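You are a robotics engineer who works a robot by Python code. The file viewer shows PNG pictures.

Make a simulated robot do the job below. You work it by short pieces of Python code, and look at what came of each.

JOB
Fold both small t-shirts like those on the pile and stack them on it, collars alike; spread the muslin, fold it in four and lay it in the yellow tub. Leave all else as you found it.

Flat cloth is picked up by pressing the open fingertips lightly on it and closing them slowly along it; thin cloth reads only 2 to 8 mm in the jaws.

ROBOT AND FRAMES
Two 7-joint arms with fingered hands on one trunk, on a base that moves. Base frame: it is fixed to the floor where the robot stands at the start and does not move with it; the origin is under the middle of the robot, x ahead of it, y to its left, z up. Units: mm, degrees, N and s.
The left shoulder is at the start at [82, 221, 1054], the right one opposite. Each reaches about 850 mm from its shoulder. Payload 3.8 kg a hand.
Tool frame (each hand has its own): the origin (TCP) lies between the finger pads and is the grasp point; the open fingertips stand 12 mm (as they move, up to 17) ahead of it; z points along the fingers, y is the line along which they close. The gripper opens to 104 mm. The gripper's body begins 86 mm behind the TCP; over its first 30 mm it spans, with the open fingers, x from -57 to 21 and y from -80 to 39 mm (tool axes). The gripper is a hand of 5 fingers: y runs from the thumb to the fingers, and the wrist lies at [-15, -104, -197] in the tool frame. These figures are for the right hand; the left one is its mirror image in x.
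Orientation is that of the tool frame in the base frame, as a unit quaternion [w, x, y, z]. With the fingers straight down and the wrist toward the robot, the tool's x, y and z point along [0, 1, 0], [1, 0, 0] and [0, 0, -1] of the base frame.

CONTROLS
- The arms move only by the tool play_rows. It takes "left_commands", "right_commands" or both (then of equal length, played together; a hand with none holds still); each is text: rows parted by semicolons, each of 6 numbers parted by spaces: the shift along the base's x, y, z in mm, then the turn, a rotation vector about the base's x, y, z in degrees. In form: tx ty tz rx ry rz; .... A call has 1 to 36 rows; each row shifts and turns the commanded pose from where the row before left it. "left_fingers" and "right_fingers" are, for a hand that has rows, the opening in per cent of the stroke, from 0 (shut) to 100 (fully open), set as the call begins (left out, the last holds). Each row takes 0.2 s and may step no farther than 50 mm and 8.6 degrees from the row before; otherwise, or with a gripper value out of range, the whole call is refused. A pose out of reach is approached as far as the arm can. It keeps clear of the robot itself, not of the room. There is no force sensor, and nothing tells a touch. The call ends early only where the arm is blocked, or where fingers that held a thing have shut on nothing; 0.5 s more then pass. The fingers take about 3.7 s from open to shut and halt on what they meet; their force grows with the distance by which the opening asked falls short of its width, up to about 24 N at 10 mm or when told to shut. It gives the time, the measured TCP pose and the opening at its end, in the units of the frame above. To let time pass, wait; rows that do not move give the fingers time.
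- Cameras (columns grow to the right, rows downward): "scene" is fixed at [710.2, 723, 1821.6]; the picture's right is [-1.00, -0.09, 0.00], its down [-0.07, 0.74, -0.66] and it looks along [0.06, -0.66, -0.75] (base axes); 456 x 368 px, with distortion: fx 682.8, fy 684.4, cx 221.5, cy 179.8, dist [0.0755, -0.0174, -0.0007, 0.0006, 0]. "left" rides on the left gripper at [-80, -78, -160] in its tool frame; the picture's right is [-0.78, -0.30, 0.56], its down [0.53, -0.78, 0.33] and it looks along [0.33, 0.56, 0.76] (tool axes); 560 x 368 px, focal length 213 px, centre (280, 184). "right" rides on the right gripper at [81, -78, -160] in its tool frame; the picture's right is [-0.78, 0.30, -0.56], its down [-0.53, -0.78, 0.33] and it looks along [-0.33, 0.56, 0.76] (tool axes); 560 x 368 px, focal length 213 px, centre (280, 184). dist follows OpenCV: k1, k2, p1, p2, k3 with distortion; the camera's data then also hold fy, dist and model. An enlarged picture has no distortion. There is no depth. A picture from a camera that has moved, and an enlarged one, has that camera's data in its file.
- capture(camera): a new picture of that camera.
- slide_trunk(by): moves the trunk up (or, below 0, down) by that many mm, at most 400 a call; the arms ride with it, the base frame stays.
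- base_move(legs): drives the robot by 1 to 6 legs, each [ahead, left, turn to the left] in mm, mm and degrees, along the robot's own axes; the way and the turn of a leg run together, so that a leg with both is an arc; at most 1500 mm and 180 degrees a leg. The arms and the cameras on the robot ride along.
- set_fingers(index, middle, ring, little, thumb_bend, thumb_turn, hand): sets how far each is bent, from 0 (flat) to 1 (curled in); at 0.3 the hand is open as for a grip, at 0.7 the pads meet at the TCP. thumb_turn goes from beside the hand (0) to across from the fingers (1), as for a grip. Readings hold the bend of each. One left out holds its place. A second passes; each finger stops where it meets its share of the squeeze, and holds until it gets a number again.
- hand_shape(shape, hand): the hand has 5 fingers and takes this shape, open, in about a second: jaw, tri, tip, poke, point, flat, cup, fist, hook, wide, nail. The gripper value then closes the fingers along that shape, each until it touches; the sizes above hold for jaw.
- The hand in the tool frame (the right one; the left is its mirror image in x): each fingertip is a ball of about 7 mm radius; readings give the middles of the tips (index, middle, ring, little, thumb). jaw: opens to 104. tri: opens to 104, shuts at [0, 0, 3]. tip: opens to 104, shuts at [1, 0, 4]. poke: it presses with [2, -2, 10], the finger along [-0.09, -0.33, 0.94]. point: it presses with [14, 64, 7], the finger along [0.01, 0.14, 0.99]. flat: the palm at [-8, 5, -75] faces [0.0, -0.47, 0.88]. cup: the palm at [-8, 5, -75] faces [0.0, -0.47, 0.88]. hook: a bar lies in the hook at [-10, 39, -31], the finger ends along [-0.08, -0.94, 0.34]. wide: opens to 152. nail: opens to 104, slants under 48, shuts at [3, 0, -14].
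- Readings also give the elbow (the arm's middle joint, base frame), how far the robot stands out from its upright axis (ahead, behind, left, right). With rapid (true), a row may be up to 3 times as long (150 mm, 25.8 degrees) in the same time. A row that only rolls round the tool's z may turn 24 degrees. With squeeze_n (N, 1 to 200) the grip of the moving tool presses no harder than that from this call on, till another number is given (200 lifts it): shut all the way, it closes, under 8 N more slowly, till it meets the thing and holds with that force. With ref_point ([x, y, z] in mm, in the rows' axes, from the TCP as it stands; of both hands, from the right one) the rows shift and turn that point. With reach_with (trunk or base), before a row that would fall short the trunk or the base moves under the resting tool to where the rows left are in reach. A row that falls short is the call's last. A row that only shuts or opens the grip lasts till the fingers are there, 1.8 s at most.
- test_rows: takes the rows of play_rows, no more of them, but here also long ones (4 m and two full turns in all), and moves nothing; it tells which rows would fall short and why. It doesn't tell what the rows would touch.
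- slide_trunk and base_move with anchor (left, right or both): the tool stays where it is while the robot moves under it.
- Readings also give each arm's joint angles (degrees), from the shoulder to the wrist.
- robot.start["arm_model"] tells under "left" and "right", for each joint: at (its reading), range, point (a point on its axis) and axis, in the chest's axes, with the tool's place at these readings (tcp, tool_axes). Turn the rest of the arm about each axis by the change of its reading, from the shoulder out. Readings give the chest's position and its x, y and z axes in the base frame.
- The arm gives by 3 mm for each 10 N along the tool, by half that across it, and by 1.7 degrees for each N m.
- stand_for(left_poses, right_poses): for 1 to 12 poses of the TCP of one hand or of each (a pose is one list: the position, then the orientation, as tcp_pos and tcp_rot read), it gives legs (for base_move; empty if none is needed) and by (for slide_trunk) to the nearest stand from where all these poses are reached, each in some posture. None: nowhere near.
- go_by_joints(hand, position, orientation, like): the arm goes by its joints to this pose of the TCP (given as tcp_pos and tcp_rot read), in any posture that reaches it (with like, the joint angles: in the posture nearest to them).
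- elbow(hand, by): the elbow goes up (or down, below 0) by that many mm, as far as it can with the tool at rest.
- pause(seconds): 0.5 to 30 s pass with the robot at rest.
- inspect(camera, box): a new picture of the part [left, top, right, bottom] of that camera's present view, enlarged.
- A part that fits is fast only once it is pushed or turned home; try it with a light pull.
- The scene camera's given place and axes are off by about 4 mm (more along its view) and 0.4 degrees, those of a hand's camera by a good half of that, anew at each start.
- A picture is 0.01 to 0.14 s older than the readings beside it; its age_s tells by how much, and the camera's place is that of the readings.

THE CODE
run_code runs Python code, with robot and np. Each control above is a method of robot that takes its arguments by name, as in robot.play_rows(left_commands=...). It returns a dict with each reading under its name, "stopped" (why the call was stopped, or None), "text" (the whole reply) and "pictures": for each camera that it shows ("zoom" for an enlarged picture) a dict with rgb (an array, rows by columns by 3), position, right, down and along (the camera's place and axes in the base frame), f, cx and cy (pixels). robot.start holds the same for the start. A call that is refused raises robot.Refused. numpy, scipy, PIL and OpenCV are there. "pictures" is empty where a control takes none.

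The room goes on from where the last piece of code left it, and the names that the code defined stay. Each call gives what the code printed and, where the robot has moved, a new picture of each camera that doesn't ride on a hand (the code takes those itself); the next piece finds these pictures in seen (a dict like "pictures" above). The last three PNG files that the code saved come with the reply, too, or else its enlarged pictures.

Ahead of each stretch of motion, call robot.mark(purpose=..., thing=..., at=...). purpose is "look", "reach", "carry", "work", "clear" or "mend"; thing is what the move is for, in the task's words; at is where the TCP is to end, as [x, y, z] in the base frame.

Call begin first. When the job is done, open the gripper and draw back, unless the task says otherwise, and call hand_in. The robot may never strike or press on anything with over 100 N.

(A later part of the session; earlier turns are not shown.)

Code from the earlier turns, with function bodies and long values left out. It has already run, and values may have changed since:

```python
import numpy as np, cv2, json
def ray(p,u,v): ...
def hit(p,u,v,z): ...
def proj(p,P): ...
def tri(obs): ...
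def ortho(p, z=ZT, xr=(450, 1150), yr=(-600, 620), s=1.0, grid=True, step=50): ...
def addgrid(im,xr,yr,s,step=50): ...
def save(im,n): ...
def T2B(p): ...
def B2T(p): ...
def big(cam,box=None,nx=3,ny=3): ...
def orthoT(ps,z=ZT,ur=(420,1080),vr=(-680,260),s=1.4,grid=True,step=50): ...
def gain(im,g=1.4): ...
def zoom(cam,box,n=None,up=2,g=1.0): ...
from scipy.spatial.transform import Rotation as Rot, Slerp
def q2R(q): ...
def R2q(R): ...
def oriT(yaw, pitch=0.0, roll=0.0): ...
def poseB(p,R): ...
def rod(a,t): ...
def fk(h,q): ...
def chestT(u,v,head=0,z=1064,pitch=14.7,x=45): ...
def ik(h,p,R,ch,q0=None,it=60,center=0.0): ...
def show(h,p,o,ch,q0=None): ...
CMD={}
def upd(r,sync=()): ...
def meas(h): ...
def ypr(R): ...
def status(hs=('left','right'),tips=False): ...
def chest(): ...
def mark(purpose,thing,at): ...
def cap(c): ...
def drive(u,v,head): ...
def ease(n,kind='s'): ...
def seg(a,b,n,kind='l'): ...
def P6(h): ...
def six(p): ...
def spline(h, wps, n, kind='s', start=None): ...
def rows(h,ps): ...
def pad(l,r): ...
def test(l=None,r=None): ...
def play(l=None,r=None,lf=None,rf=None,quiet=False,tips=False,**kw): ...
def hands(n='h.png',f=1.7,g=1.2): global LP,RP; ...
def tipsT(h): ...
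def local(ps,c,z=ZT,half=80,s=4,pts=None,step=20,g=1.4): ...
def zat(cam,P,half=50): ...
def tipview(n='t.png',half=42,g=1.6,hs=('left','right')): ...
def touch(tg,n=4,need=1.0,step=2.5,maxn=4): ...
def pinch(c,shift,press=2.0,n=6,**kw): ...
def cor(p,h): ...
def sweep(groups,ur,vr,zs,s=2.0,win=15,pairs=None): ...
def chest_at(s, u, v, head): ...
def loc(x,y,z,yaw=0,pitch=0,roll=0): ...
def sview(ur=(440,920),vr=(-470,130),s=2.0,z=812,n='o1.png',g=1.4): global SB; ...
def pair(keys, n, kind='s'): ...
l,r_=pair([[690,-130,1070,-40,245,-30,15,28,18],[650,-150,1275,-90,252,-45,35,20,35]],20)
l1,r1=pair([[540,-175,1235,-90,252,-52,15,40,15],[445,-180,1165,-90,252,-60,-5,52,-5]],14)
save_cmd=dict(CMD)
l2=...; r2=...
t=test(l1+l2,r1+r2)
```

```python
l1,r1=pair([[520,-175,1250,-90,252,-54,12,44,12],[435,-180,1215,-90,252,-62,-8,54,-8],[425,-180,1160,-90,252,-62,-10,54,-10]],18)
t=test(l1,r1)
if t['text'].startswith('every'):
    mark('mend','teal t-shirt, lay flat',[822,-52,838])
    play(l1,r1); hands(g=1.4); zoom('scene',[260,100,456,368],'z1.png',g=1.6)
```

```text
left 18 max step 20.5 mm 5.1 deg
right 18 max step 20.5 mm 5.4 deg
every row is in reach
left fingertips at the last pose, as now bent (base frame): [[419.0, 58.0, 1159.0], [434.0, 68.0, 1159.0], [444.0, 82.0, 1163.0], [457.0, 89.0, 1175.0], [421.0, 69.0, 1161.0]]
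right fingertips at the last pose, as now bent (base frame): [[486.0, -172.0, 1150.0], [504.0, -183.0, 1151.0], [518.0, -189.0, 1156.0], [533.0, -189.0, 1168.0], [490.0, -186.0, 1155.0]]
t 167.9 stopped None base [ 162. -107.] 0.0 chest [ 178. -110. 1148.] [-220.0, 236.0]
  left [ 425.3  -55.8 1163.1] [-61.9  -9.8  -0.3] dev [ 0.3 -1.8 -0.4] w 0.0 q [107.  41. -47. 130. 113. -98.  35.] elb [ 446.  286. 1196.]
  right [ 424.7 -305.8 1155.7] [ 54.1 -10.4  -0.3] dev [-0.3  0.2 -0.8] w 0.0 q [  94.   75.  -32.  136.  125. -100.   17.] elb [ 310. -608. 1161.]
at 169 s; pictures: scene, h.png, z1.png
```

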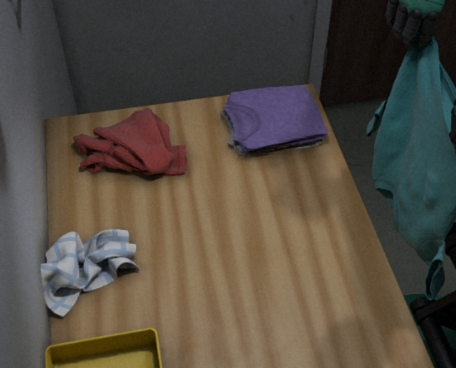

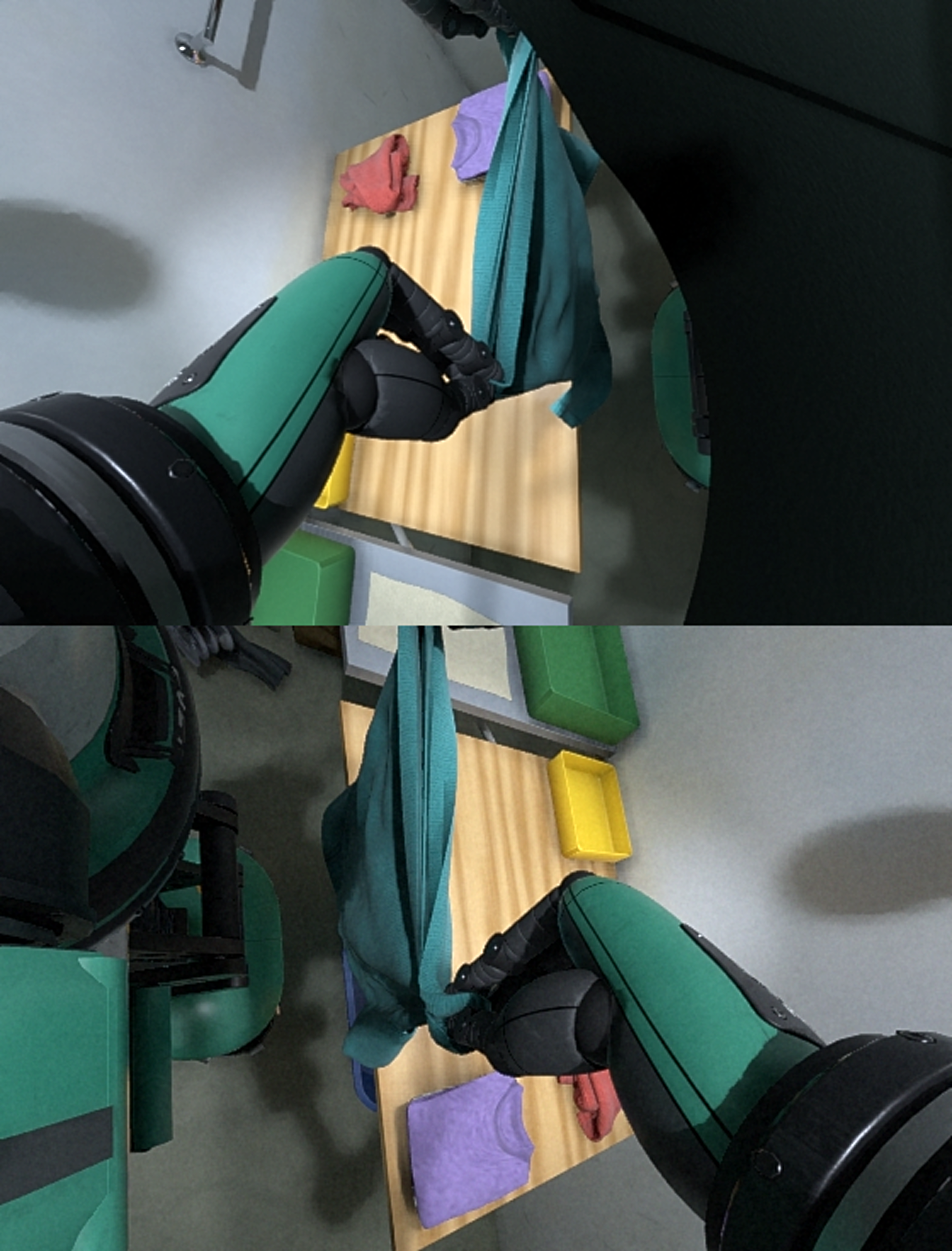

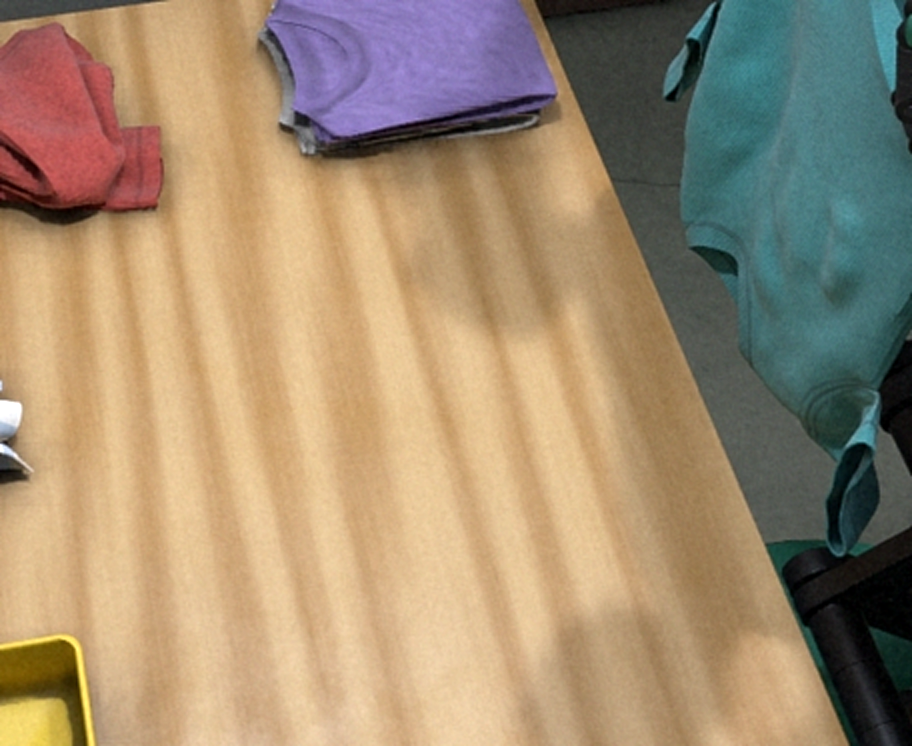

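```python
l2,r2=pair([[540,-178,1085,-90,253,-54,-2,44,-2],[690,-178,950,-90,254,-45,5,32,5],[788,-178,862,-90,255,-40,10,25,10],[822,-178,840,-90,255,-40,12,25,12]],26)
t=test(l2,r2)
if t['text'].startswith('every'):
    play(l2,r2); hands(g=1.3); sview(ur=(420,930))
```

```text
left 26 max step 24.8 mm 1.6 deg
right 26 max step 24.8 mm 1.8 deg
every row is in reach
left fingertips at the last pose, as now bent (base frame): [[804.0, 167.0, 840.0], [815.0, 182.0, 841.0], [817.0, 200.0, 844.0], [822.0, 213.0, 856.0], [802.0, 178.0, 840.0]]
right fingertips at the last pose, as now bent (base frame): [[873.0, -61.0, 833.0], [884.0, -79.0, 832.0], [892.0, -92.0, 837.0], [901.0, -102.0, 849.0], [870.0, -75.0, 832.0]]
t 174.6 stopped None base [ 162. -107.] 0.0 chest [ 178. -110. 1147.] [-220.0, 236.0]
  left [822.7 -51.8 843.2] [-39.8  11.9  -0.1] dev [ 0.7 -1.3 -0.3] w 0.0 q [ 70.  31. -68.  76.  65. -41.   0.] elb [ 453.  241. 1026.]
  right [ 821.5 -305.5  836. ] [25.1 11.4 -0.2] dev [-0.5 -0.  -0.5] w 0.0 q [ 63.  47. -60.  84.  59. -41.   9.] elb [ 404. -525. 1025.]
at 175 s; pictures: scene, h.png, o1.png
```

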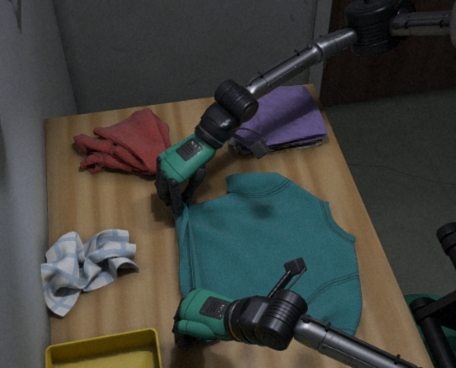

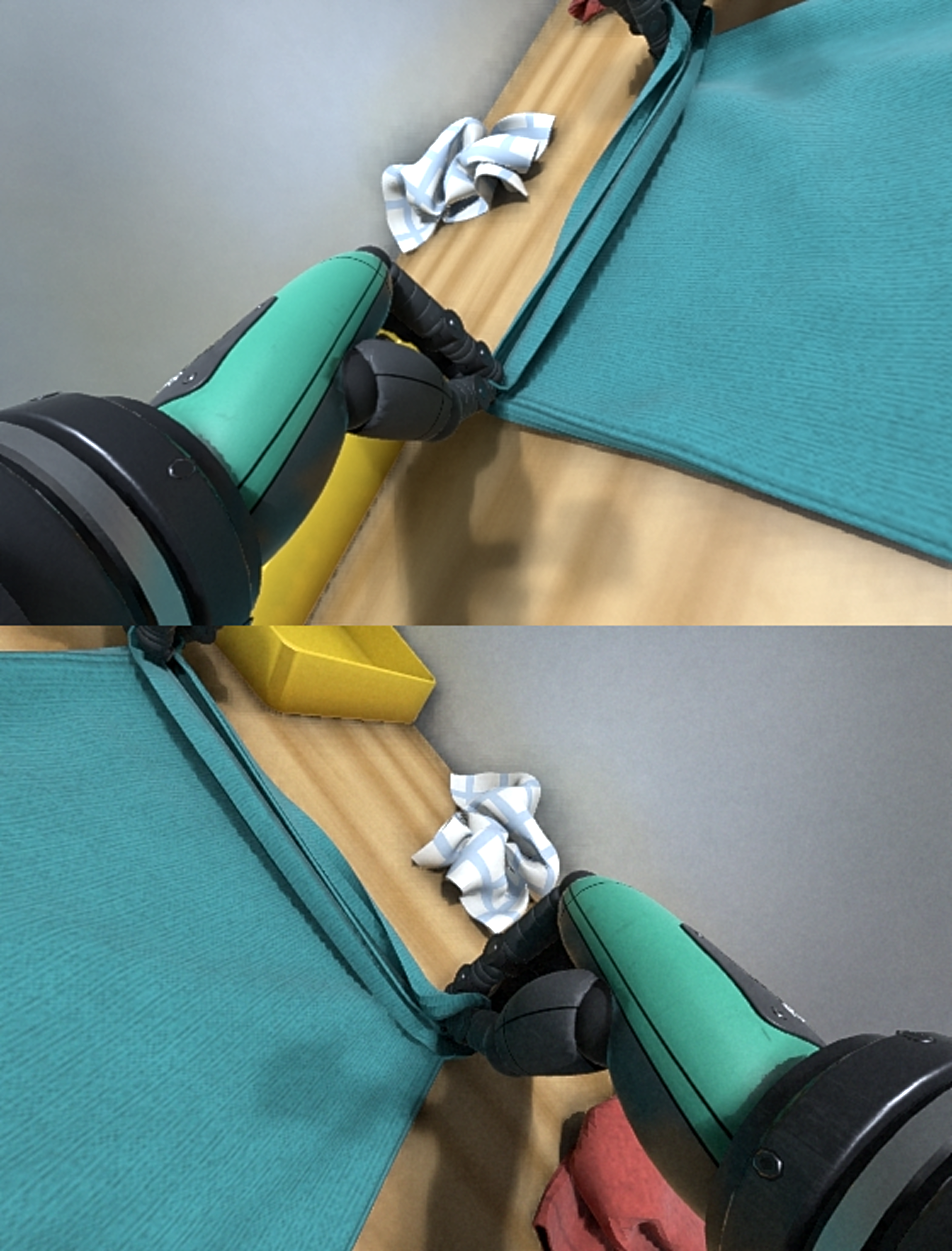

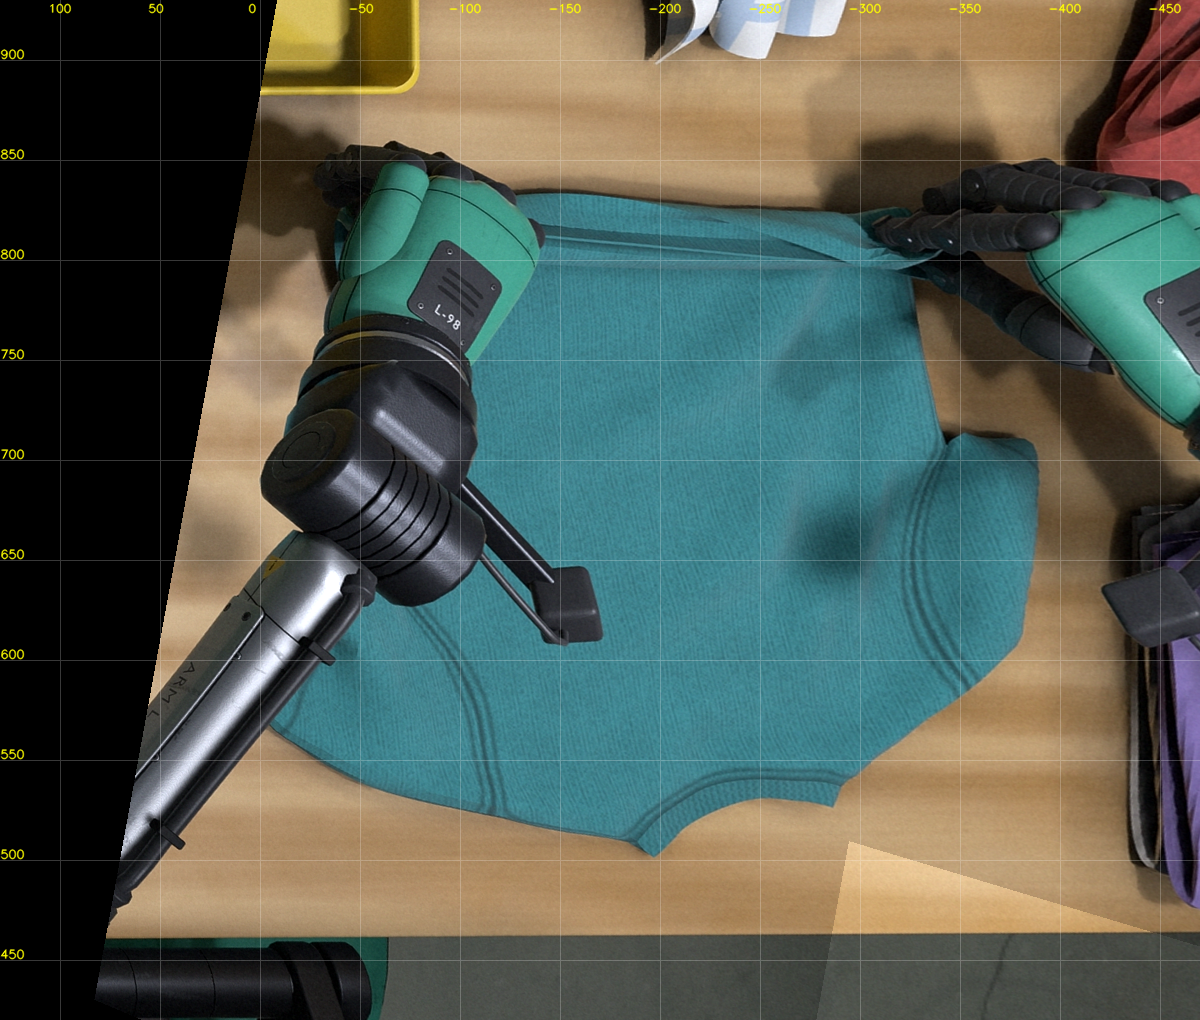

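```python
mark('clear','teal t-shirt hem',[790,-50,890])
l=spline('left',[[824,-50,830,-40,6]],3); r_=spline('right',[[824,-308,824,25,6]],3)
play(l,r_,quiet=True)
l=[l[-1]]*3+spline('left',[[820,-48,860,-42,3],[790,-40,905,-50,0]],7); r_=[r_[-1]]*3+spline('right',[[820,-310,853,27,3],[790,-325,898,45,0]],7)
play(l,r_,lf=30,rf=30); hands(g=1.3); sview(ur=(420,930))
```

```text
t 178.7 stopped None base [ 162. -107.] 0.0 chest [ 177. -110. 1148.] [-220.0, 236.0]
  left [790.4 -41.6 904.3] [-49.8   0.4  -0.3] dev [ 0.4 -1.6 -0.7] w 32.2 q [ 79.  31. -68.  77.  78. -61. -10.] elb [ 468.  241. 1067.]
  right [ 789.5 -325.5  897.9] [45.  -0.2 -0.2] dev [-0.5 -0.5 -0.1] w 31.9 q [ 72.  47. -58.  79.  83. -63. -21.] elb [ 421. -526. 1060.]
at 179 s; pictures: scene, h.png, o1.png
```

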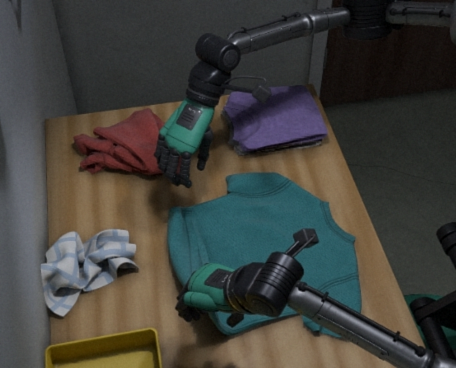

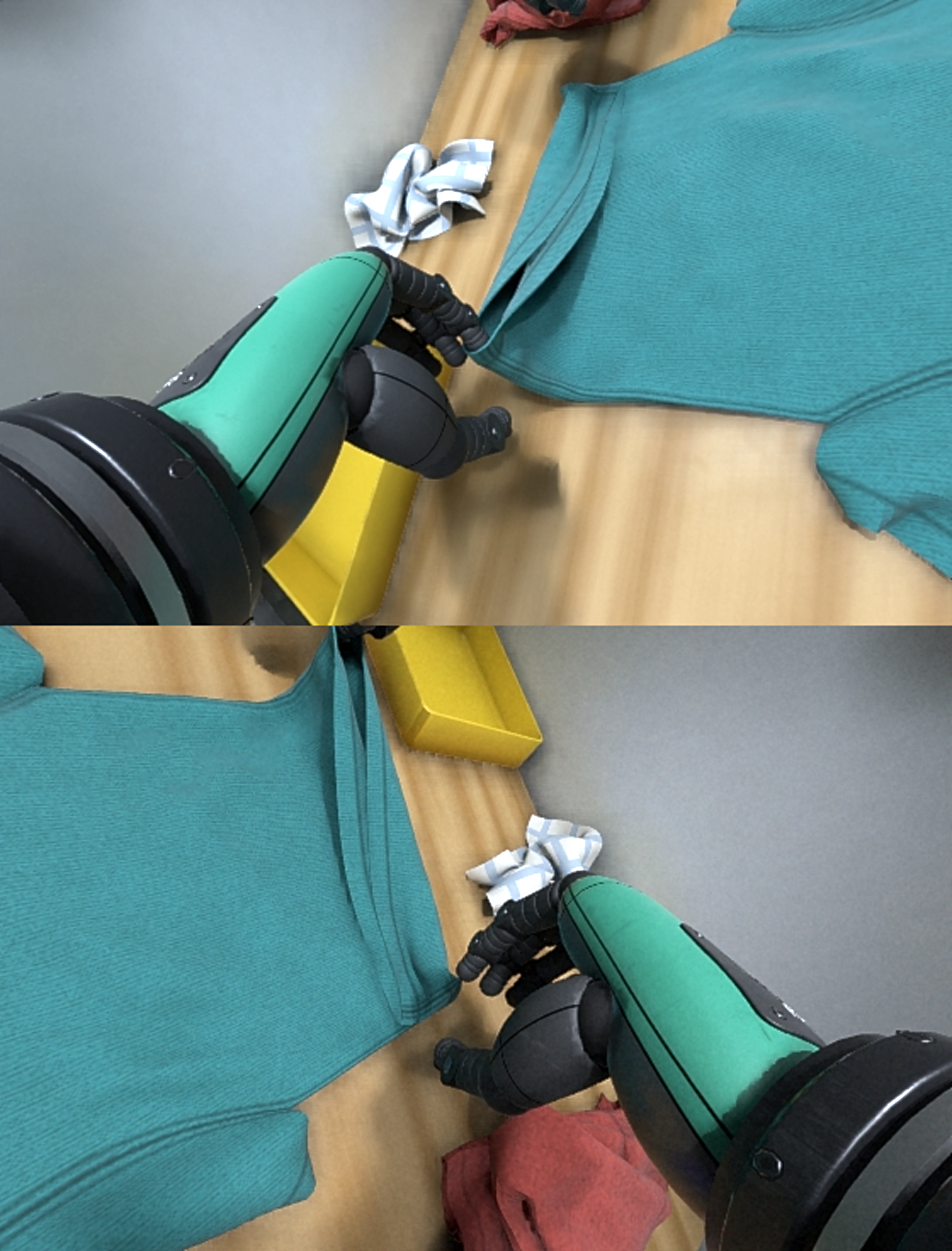

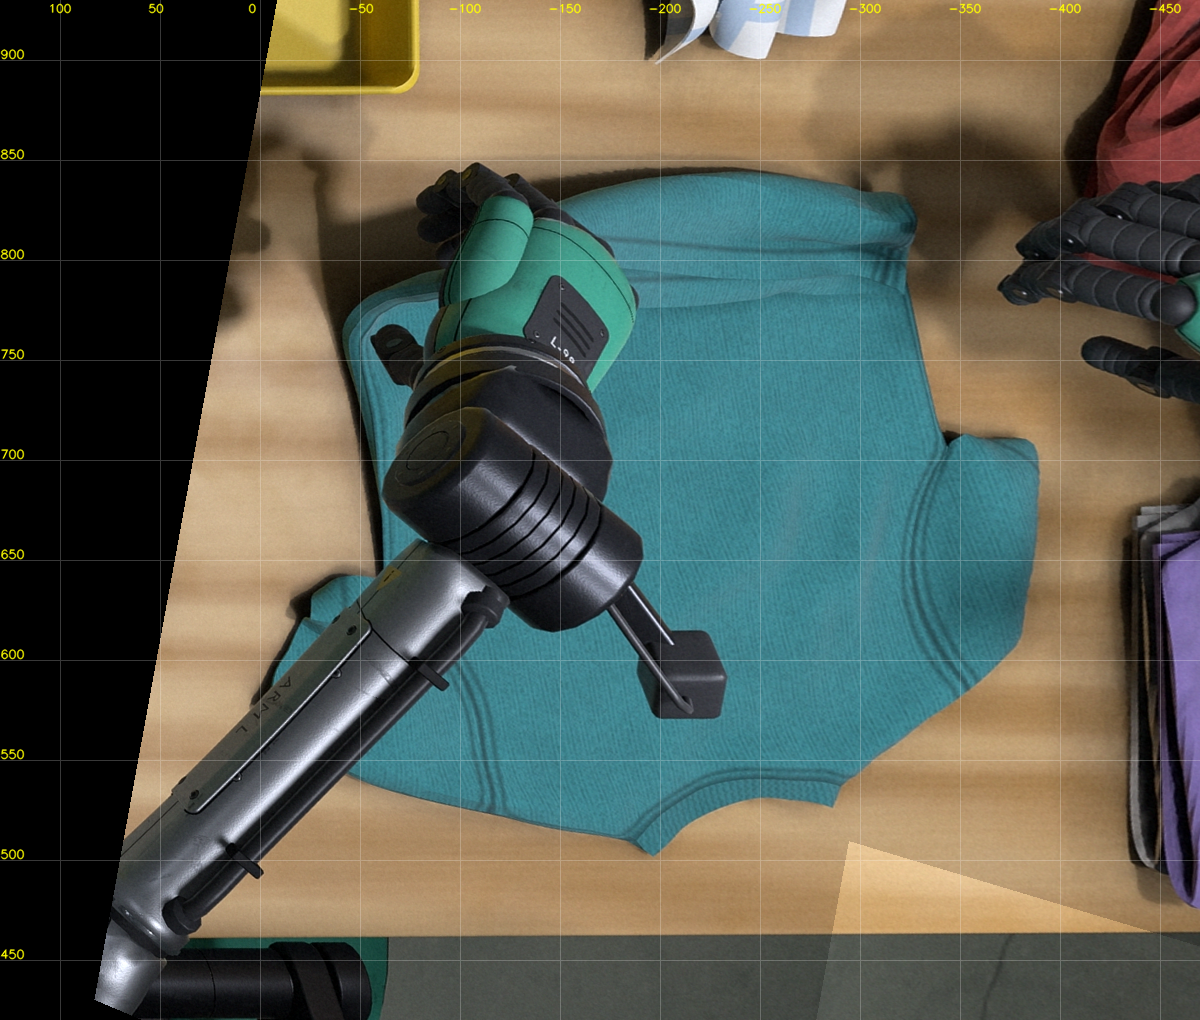

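```python
zoom('right',[150,130,300,300],'z1.png',g=1.6); zoom('left',[240,150,350,250],'z2.png',g=1.6); zoom('right',[130,0,280,120],'z3.png',g=1.6);
```

```text
at 179 s; pictures: z1.png, z2.png, z3.png
```

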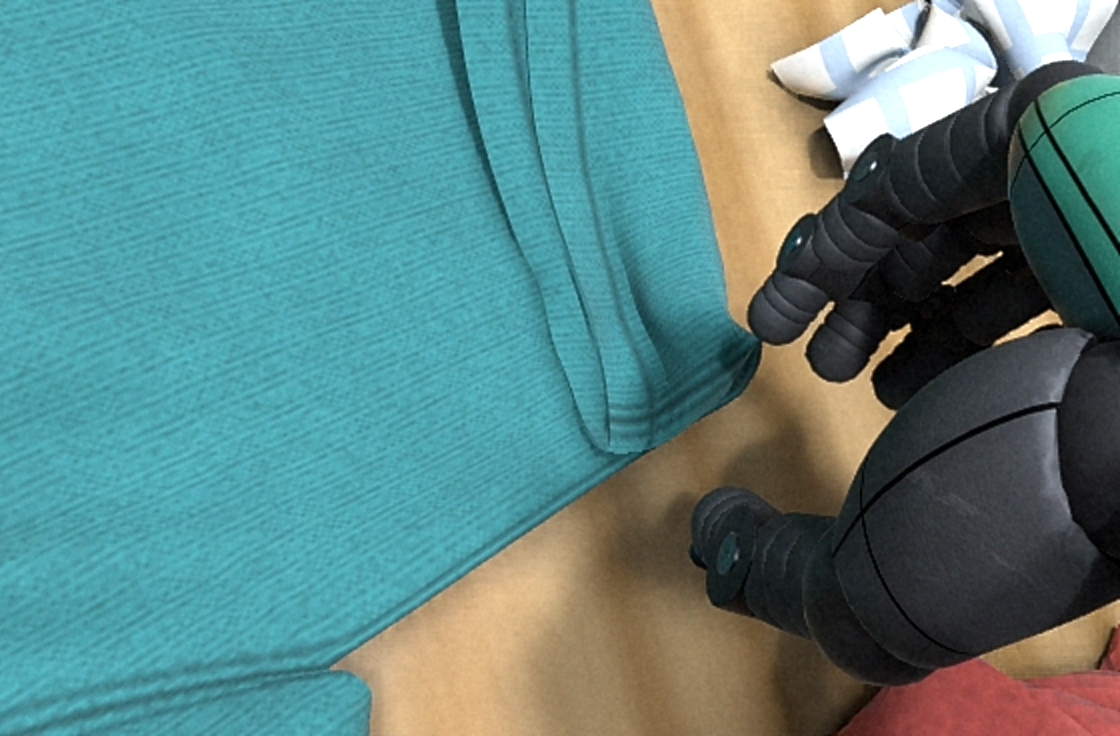

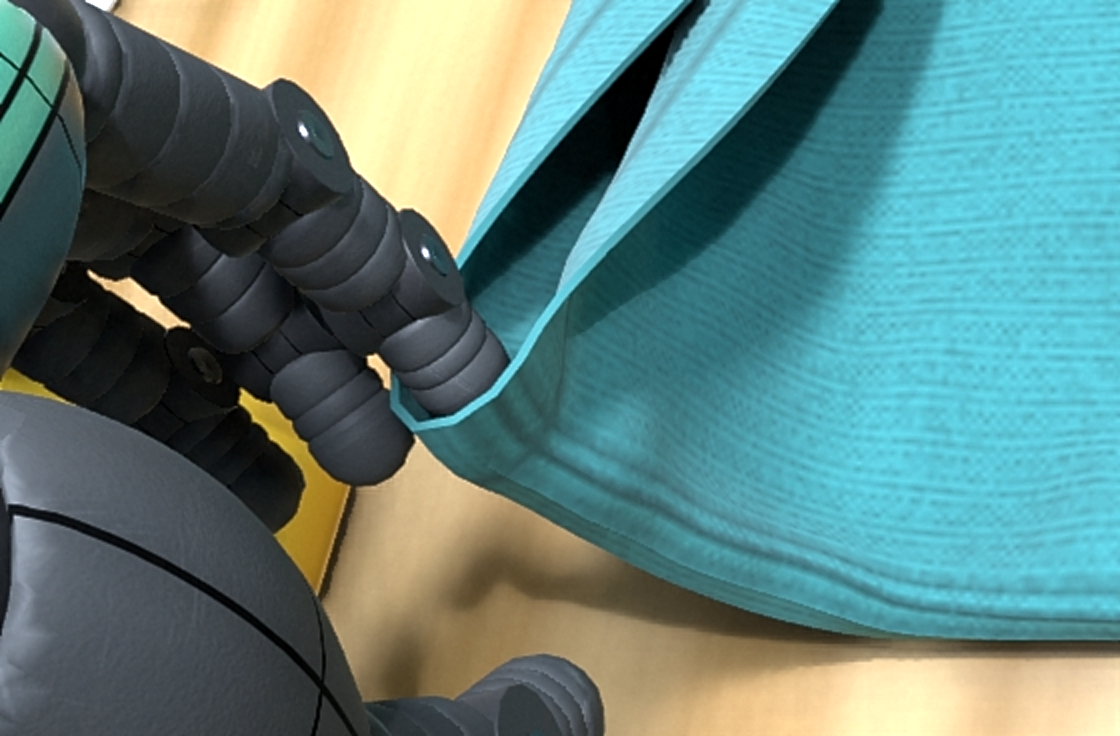

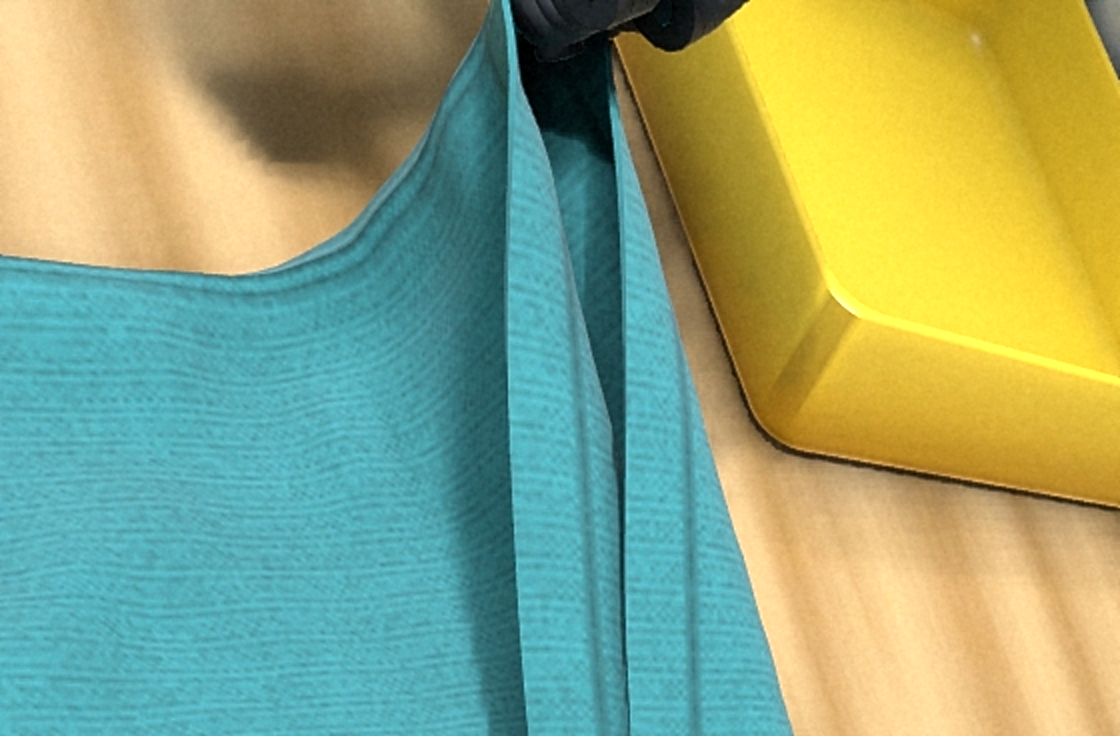

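```python
l=spline('left',[[808,-22,872,-45,18],[815,-15,852,-40,30]],10); l+=[l[-1]]*2
play(l,None,lf=75); tipview('t.png',70,1.5,('left',)); sview(ur=(420,930))
```

```text
t 181.7 stopped None base [ 162. -107.] 0.0 chest [ 178. -110. 1148.] [-220.0, 236.0]
  left [814.9 -15.7 851.4] [-40.1  30.2  -0.3] dev [-0.1 -0.7 -0.6] w 77.3 q [ 57.  42. -60.  86.  72. -20. -12.] elb [ 401.  291. 1000.]
at 182 s; pictures: scene, t.png, o1.png
```

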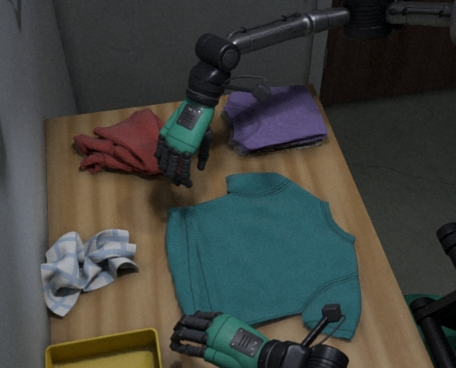

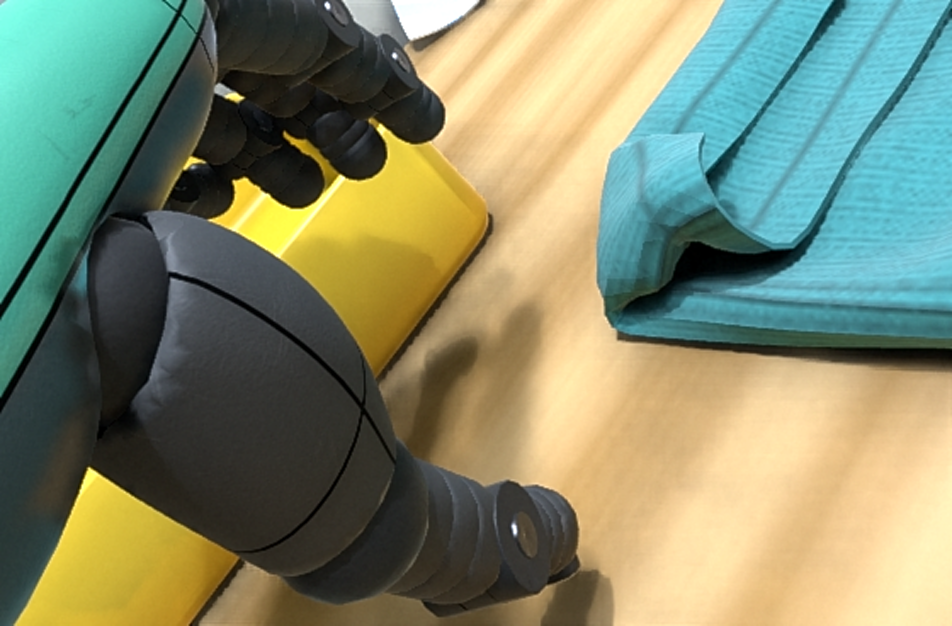

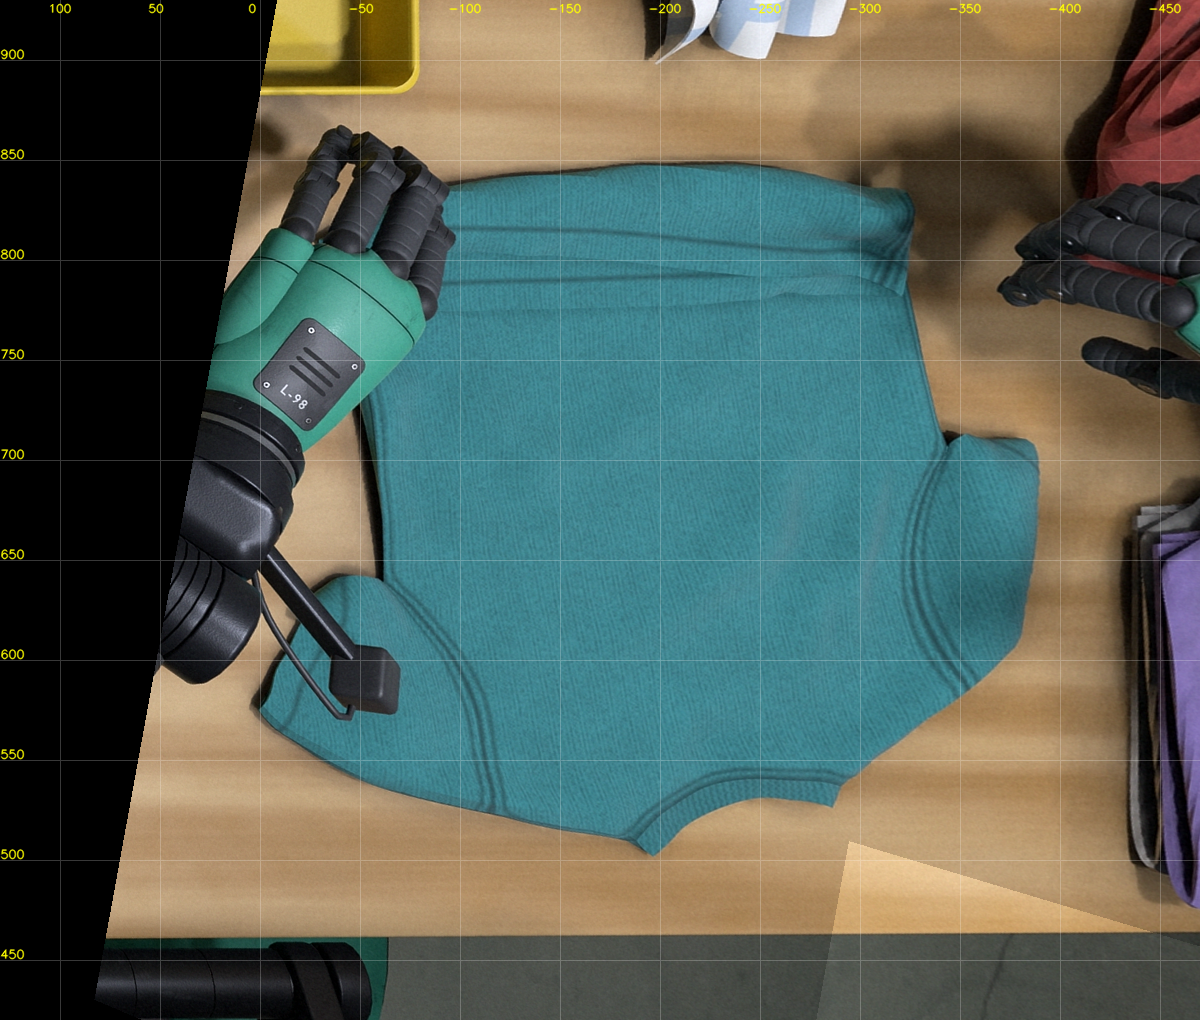

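```python
l=spline('left',[[760,-30,890,-42,12],[620,-110,875,-40,2],[566,-135,840,-38,0.5]],16)
r_=spline('right',[[700,-325,885,50,0],[630,-322,865,52,0],[612,-320,833,52,0.5]],16)
t=test(l,r_)
if t['text'].startswith('every'):
    mark('work','teal t-shirt, slide it square',[540,-88,817])
    play(l,r_,lf=50,rf=50,quiet=True)
    c=touch(dict(left=[566,-135,816.5,-38,0.5],right=[612,-320,809,52,0.5]),n=3)
    def rigid(p,c0,c1,a,t):
        R=Rot.from_euler('z',a*t,degrees=True).as_matrix()[:2,:2]; q=np.array(p,float); q[:2]=np.array(c0)+t*(np.array(c1)-c0)+R@(q[:2]-c0); q[3]+=a*t; return q
    C0=np.array([519.,-247]); C1=np.array([471.,-192])
    l=[rigid(c['left']-[0,0,1.3,0,0,0],C0,C1,-12.5,t) for t in ease(10)]; r_=[rigid(c['right']-[0,0,1.3,0,0,0],C0,C1,-12.5,t) for t in ease(10)]
    print(l[-1],r_[-1]); play(l,r_); sview(ur=(420,930))
```

```text
left 16 max step 27.3 mm 4.1 deg
right 16 max step 16.9 mm 0.8 deg
every row is in reach
left fingertips at the last pose, as now bent (base frame): [[622.0, 0.0, 836.0], [629.0, 16.0, 836.0], [636.0, 32.0, 840.0], [643.0, 45.0, 854.0], [539.0, 41.0, 836.0]]
right fingertips at the last pose, as now bent (base frame): [[679.0, -118.0, 829.0], [695.0, -124.0, 829.0], [709.0, -130.0, 832.0], [724.0, -134.0, 846.0], [667.0, -164.0, 830.0]]
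touch {'left': (np.float64(816.5), np.float64(1.6)), 'right': (np.float64(809.0), np.float64(0.4))} None
touch {'left': (np.float64(816.5), np.float64(2.2)), 'right': (np.float64(806.5), np.float64(1.9))} None
[ 5.41127149e+02 -9.28275091e+01  8.17400000e+02 -5.05000000e+01
  5.00000000e-01  0.00000000e+00] [ 5.45995437e+02 -2.83398493e+02  8.07100000e+02  3.95000000e+01
  5.00000000e-01  0.00000000e+00]
t 189.6 stopped None base [ 162. -107.] 0.0 chest [ 177. -110. 1147.] [-220.0, 236.0]
  left [541.4 -94.3 817.9] [-50.5   0.9  -0.1] dev [ 0.3 -1.4  0.5] w 52.1 q [ 59.  49. -76. 130.  42. -60.  31.] elb [ 387.  312. 1012.]
  right [ 545.9 -284.   808.8] [39.7  0.5 -0.2] dev [-0.1 -0.6  1.7] w 51.8 q [ 43.  80. -62. 136.  50. -43.  24.] elb [ 274. -613. 1084.]
at 190 s; pictures: scene, o1.png
```

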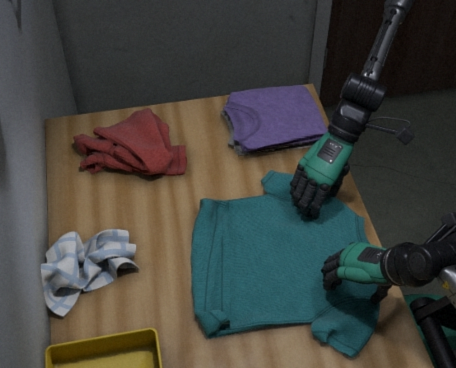

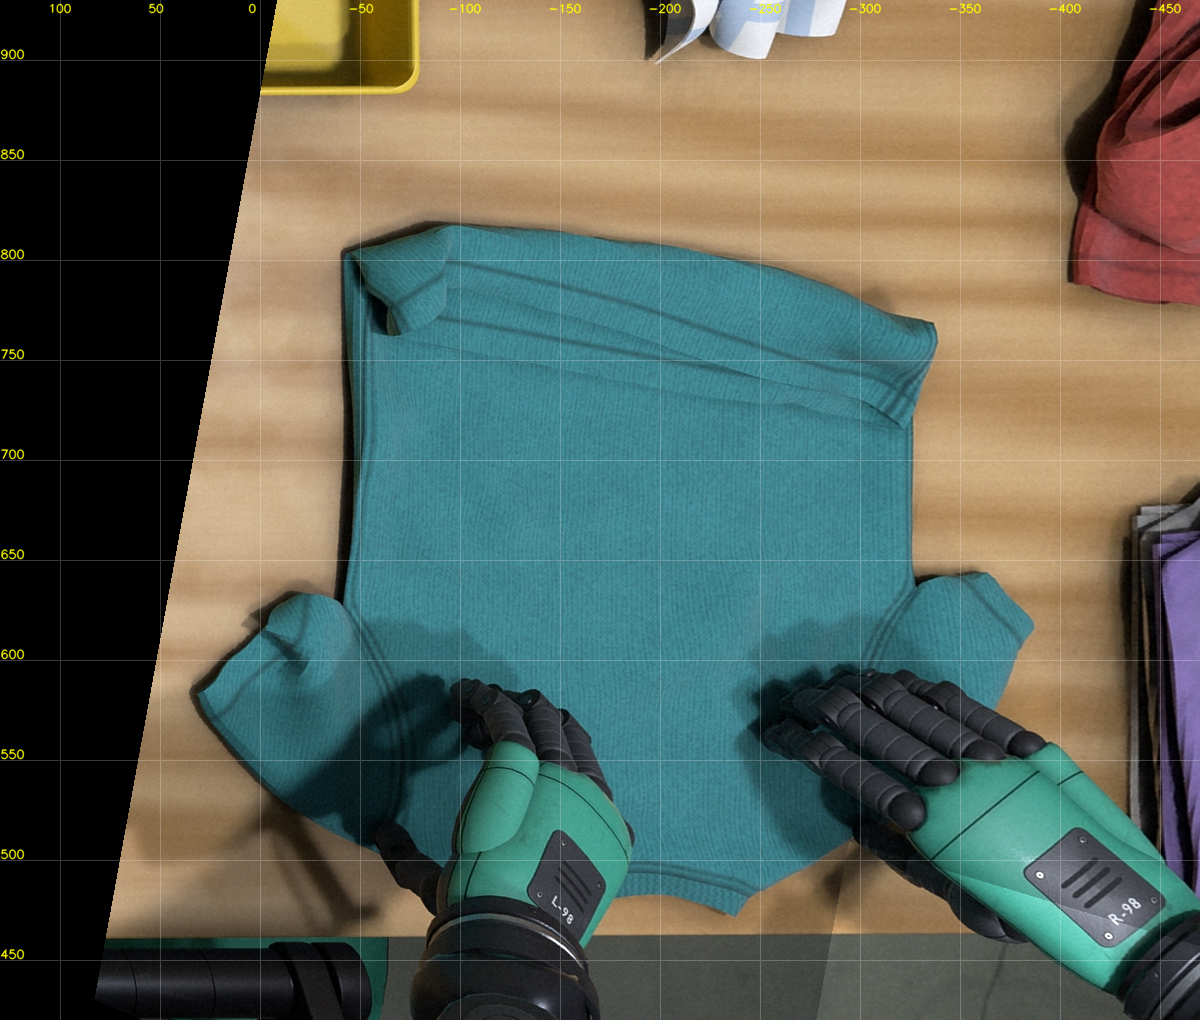

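```python
l=spline('left',[[555,-94,838,-50,-2],[700,-92,842,-45,-8],[722,-92,826.5,-45,-8]],11); l+=seg(l[-1],[848,-104,826,-45,-8,0],9); l+=spline('left',[[835,-105,880,-50,0]],4,start=l[-1])
r_=spline('right',[[558,-286,829,42,-2],[660,-305,833,45,-8],[680,-308,816.5,45,-8]],11); r_+=seg(r_[-1],[846,-316,816,45,-8,0],9); r_+=spline('right',[[830,-325,875,50,0]],4,start=r_[-1])
t=test(l,r_)
if t['text'].startswith('every'):
    mark('work','teal t-shirt, stroke the hem flat',[846,-316,816])
    play(l[:1],r_[:1],quiet=True); play(l[1:],r_[1:],lf=20,rf=20); hands(g=1.3); sview(ur=(420,930))
```

```text
left 24 max step 24.8 mm 2.8 deg
right 24 max step 19.9 mm 2.8 deg
every row is in reach
left fingertips at the last pose, as now bent (base frame): [[856.0, 102.0, 875.0], [866.0, 116.0, 875.0], [876.0, 130.0, 879.0], [886.0, 140.0, 891.0], [804.0, 145.0, 876.0]]
right fingertips at the last pose, as now bent (base frame): [[896.0, -55.0, 870.0], [911.0, -61.0, 870.0], [925.0, -68.0, 873.0], [940.0, -72.0, 886.0], [873.0, -118.0, 872.0]]
t 195.5 stopped None base [ 162. -107.] 0.0 chest [ 178. -110. 1148.] [-220.0, 236.0]
  left [ 834.9 -105.7  879.1] [-49.9   0.2   0.1] dev [-0.1 -0.7 -0.9] w 19.9 q [ 80.  13. -65.  54.  73. -59. -17.] elb [ 495.  153. 1062.]
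  right [ 829.4 -325.2  874.5] [50.  -0.4  0.2] dev [-0.6 -0.2 -0.5] w 21.3 q [ 74.  36. -55.  60.  84. -66. -37.] elb [ 453. -481. 1053.]
at 195 s; pictures: scene, h.png, o1.png
```

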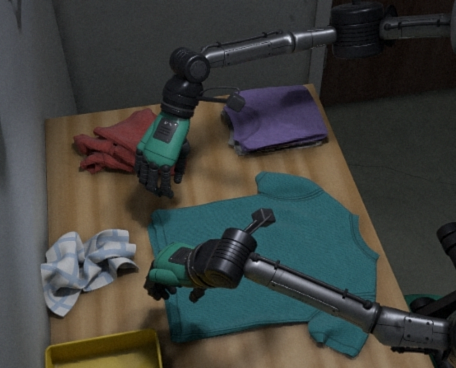

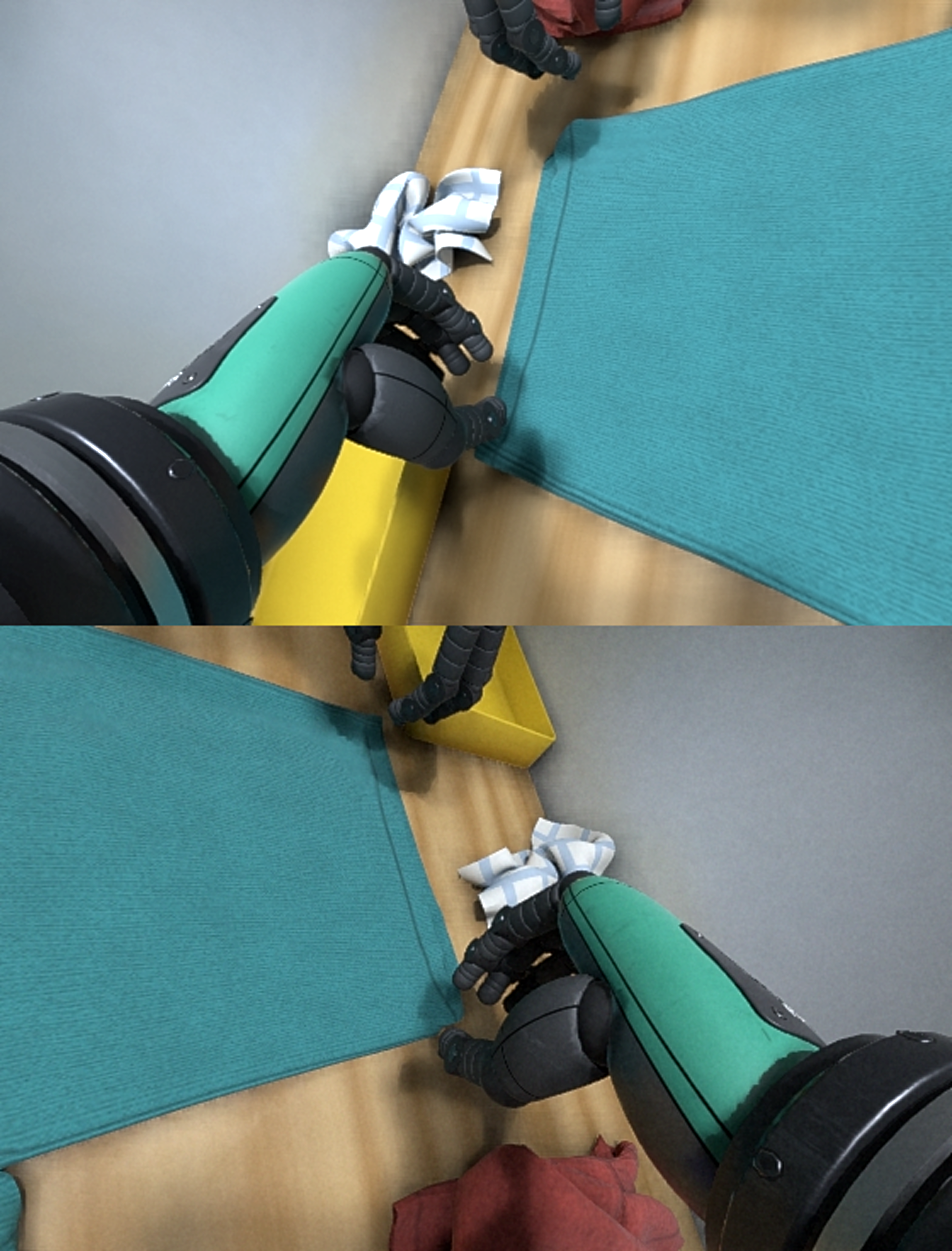

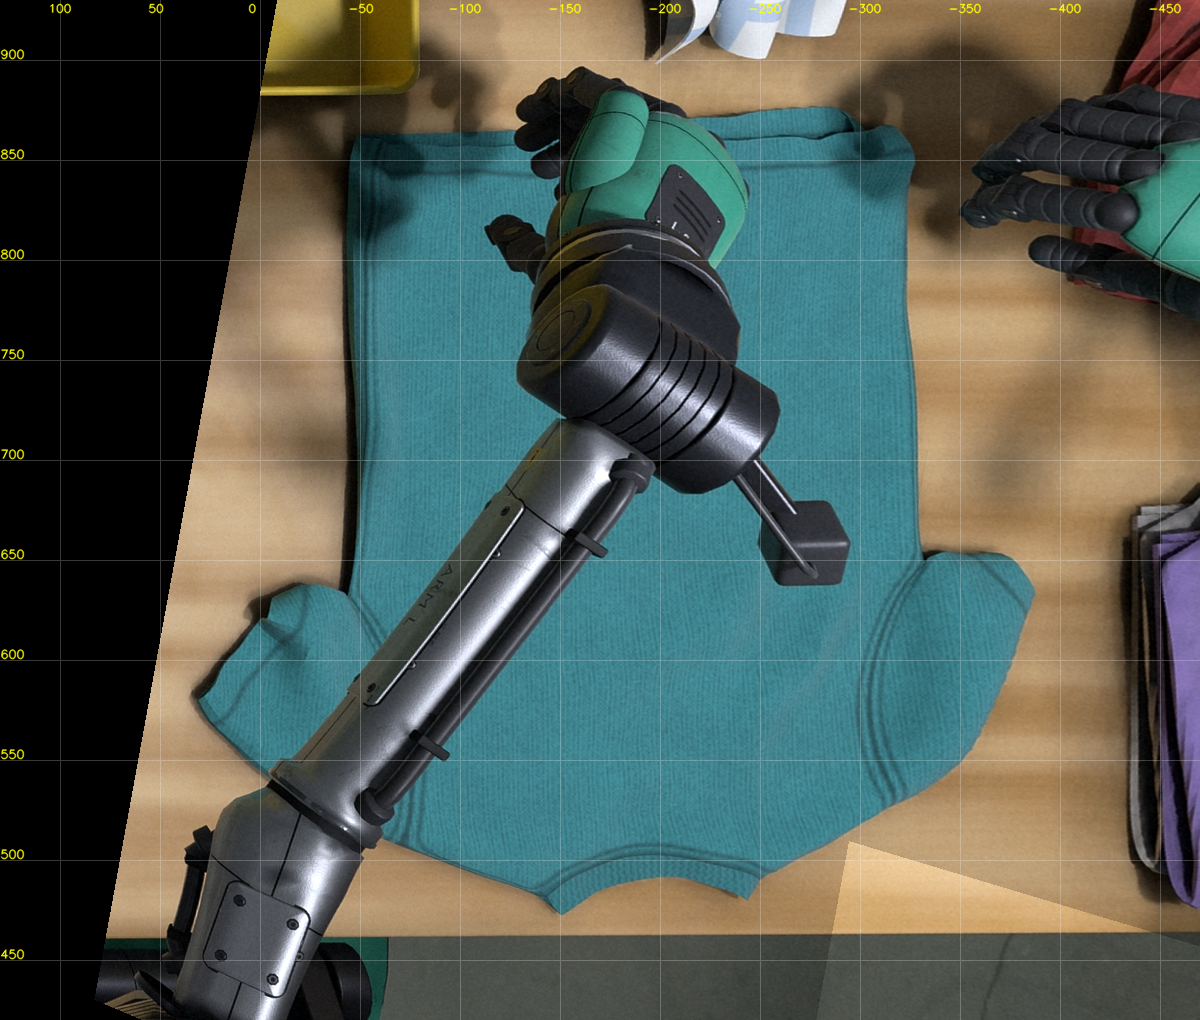

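```python
mark('reach','teal t-shirt, right sleeve and hem corner',[580,-351,818])
upd(robot.base_move(legs=[drive(198,-188,0)],anchor='right'),('left','right')); status()
l=spline('left',[[720,-200,895,-60,0],[600,-320,875,-68,0],[580,-351,842,-68,0.5]],14)
r_=spline('right',[[835,-318,865,70,0],[838,-306,834,86,1]],14)
t=test(l,r_)
if t['text'].startswith('every'):
    play(l,r_,lf=30,rf=28); hands(g=1.3)
    def hov(zl=808,zr=801):
        pl,pr=meas('left')[0],meas('right')[0]
        a=zat('left',[pl[0],pl[1],zl],70); b=zat('right',[pr[0],pr[1],zr],70)
        save(np.hstack([local([cap('left'),a],np.round(pl[:2],-1),zl,pts=tipsT('left')[[0,1,2,4]]),local([cap('right'),b],np.round(pr[:2],-1),zr,pts=tipsT('right')[[0,1,2,4]])]),'o1.png')
    hov(811,803)
```

```text
t 197.9 stopped None base [ 199. -191.] 0.1 chest [ 214. -189. 1148.] [-221.0, 236.0]
  left [ 871.4 -183.7  879. ] [-49.7   0.1  -0.1] dev [0. 0. 0.] w 19.9 q [ 80.  13. -65.  54.  74. -59. -17.] elb [ 532.   73. 1062.]
  right [ 830.2 -321.7  874.6] [50.2 -0.4  0.2] dev [0. 0. 0.] w 21.3 q [ 71.  36. -58.  76.  77. -64. -20.] elb [ 484. -560. 1039.]
left 14 max step 36.0 mm 2.1 deg
right 14 max step 6.2 mm 3.2 deg
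every row is in reach
left fingertips at the last pose, as now bent (base frame): [[659.0, -197.0, 838.0], [673.0, -187.0, 838.0], [687.0, -177.0, 842.0], [700.0, -171.0, 855.0], [643.0, -166.0, 839.0]]
right fingertips at the last pose, as now bent (base frame): [[880.0, -51.0, 830.0], [897.0, -48.0, 830.0], [912.0, -44.0, 833.0], [928.0, -39.0, 846.0], [893.0, -84.0, 831.0]]
t 201.4 stopped None base [ 199. -191.] 0.1 chest [ 214. -189. 1147.] [-221.0, 236.0]
  left [ 580.1 -351.5  841.9] [-67.7   0.4   0.2] dev [ 0.1 -0.5 -0.1] w 31.1 q [ 67.  14. -79. 106.  49. -65.  20.] elb [503.  75. 996.]
  right [ 837.6 -306.4  833.7] [85.8  1.   0.1] dev [-0.4 -0.4 -0.3] w 29.7 q [ 75.  19. -55.  41.  92. -78. -74.] elb [ 523. -481. 1046.]
at 201 s; pictures: scene, h.png, o1.png
```

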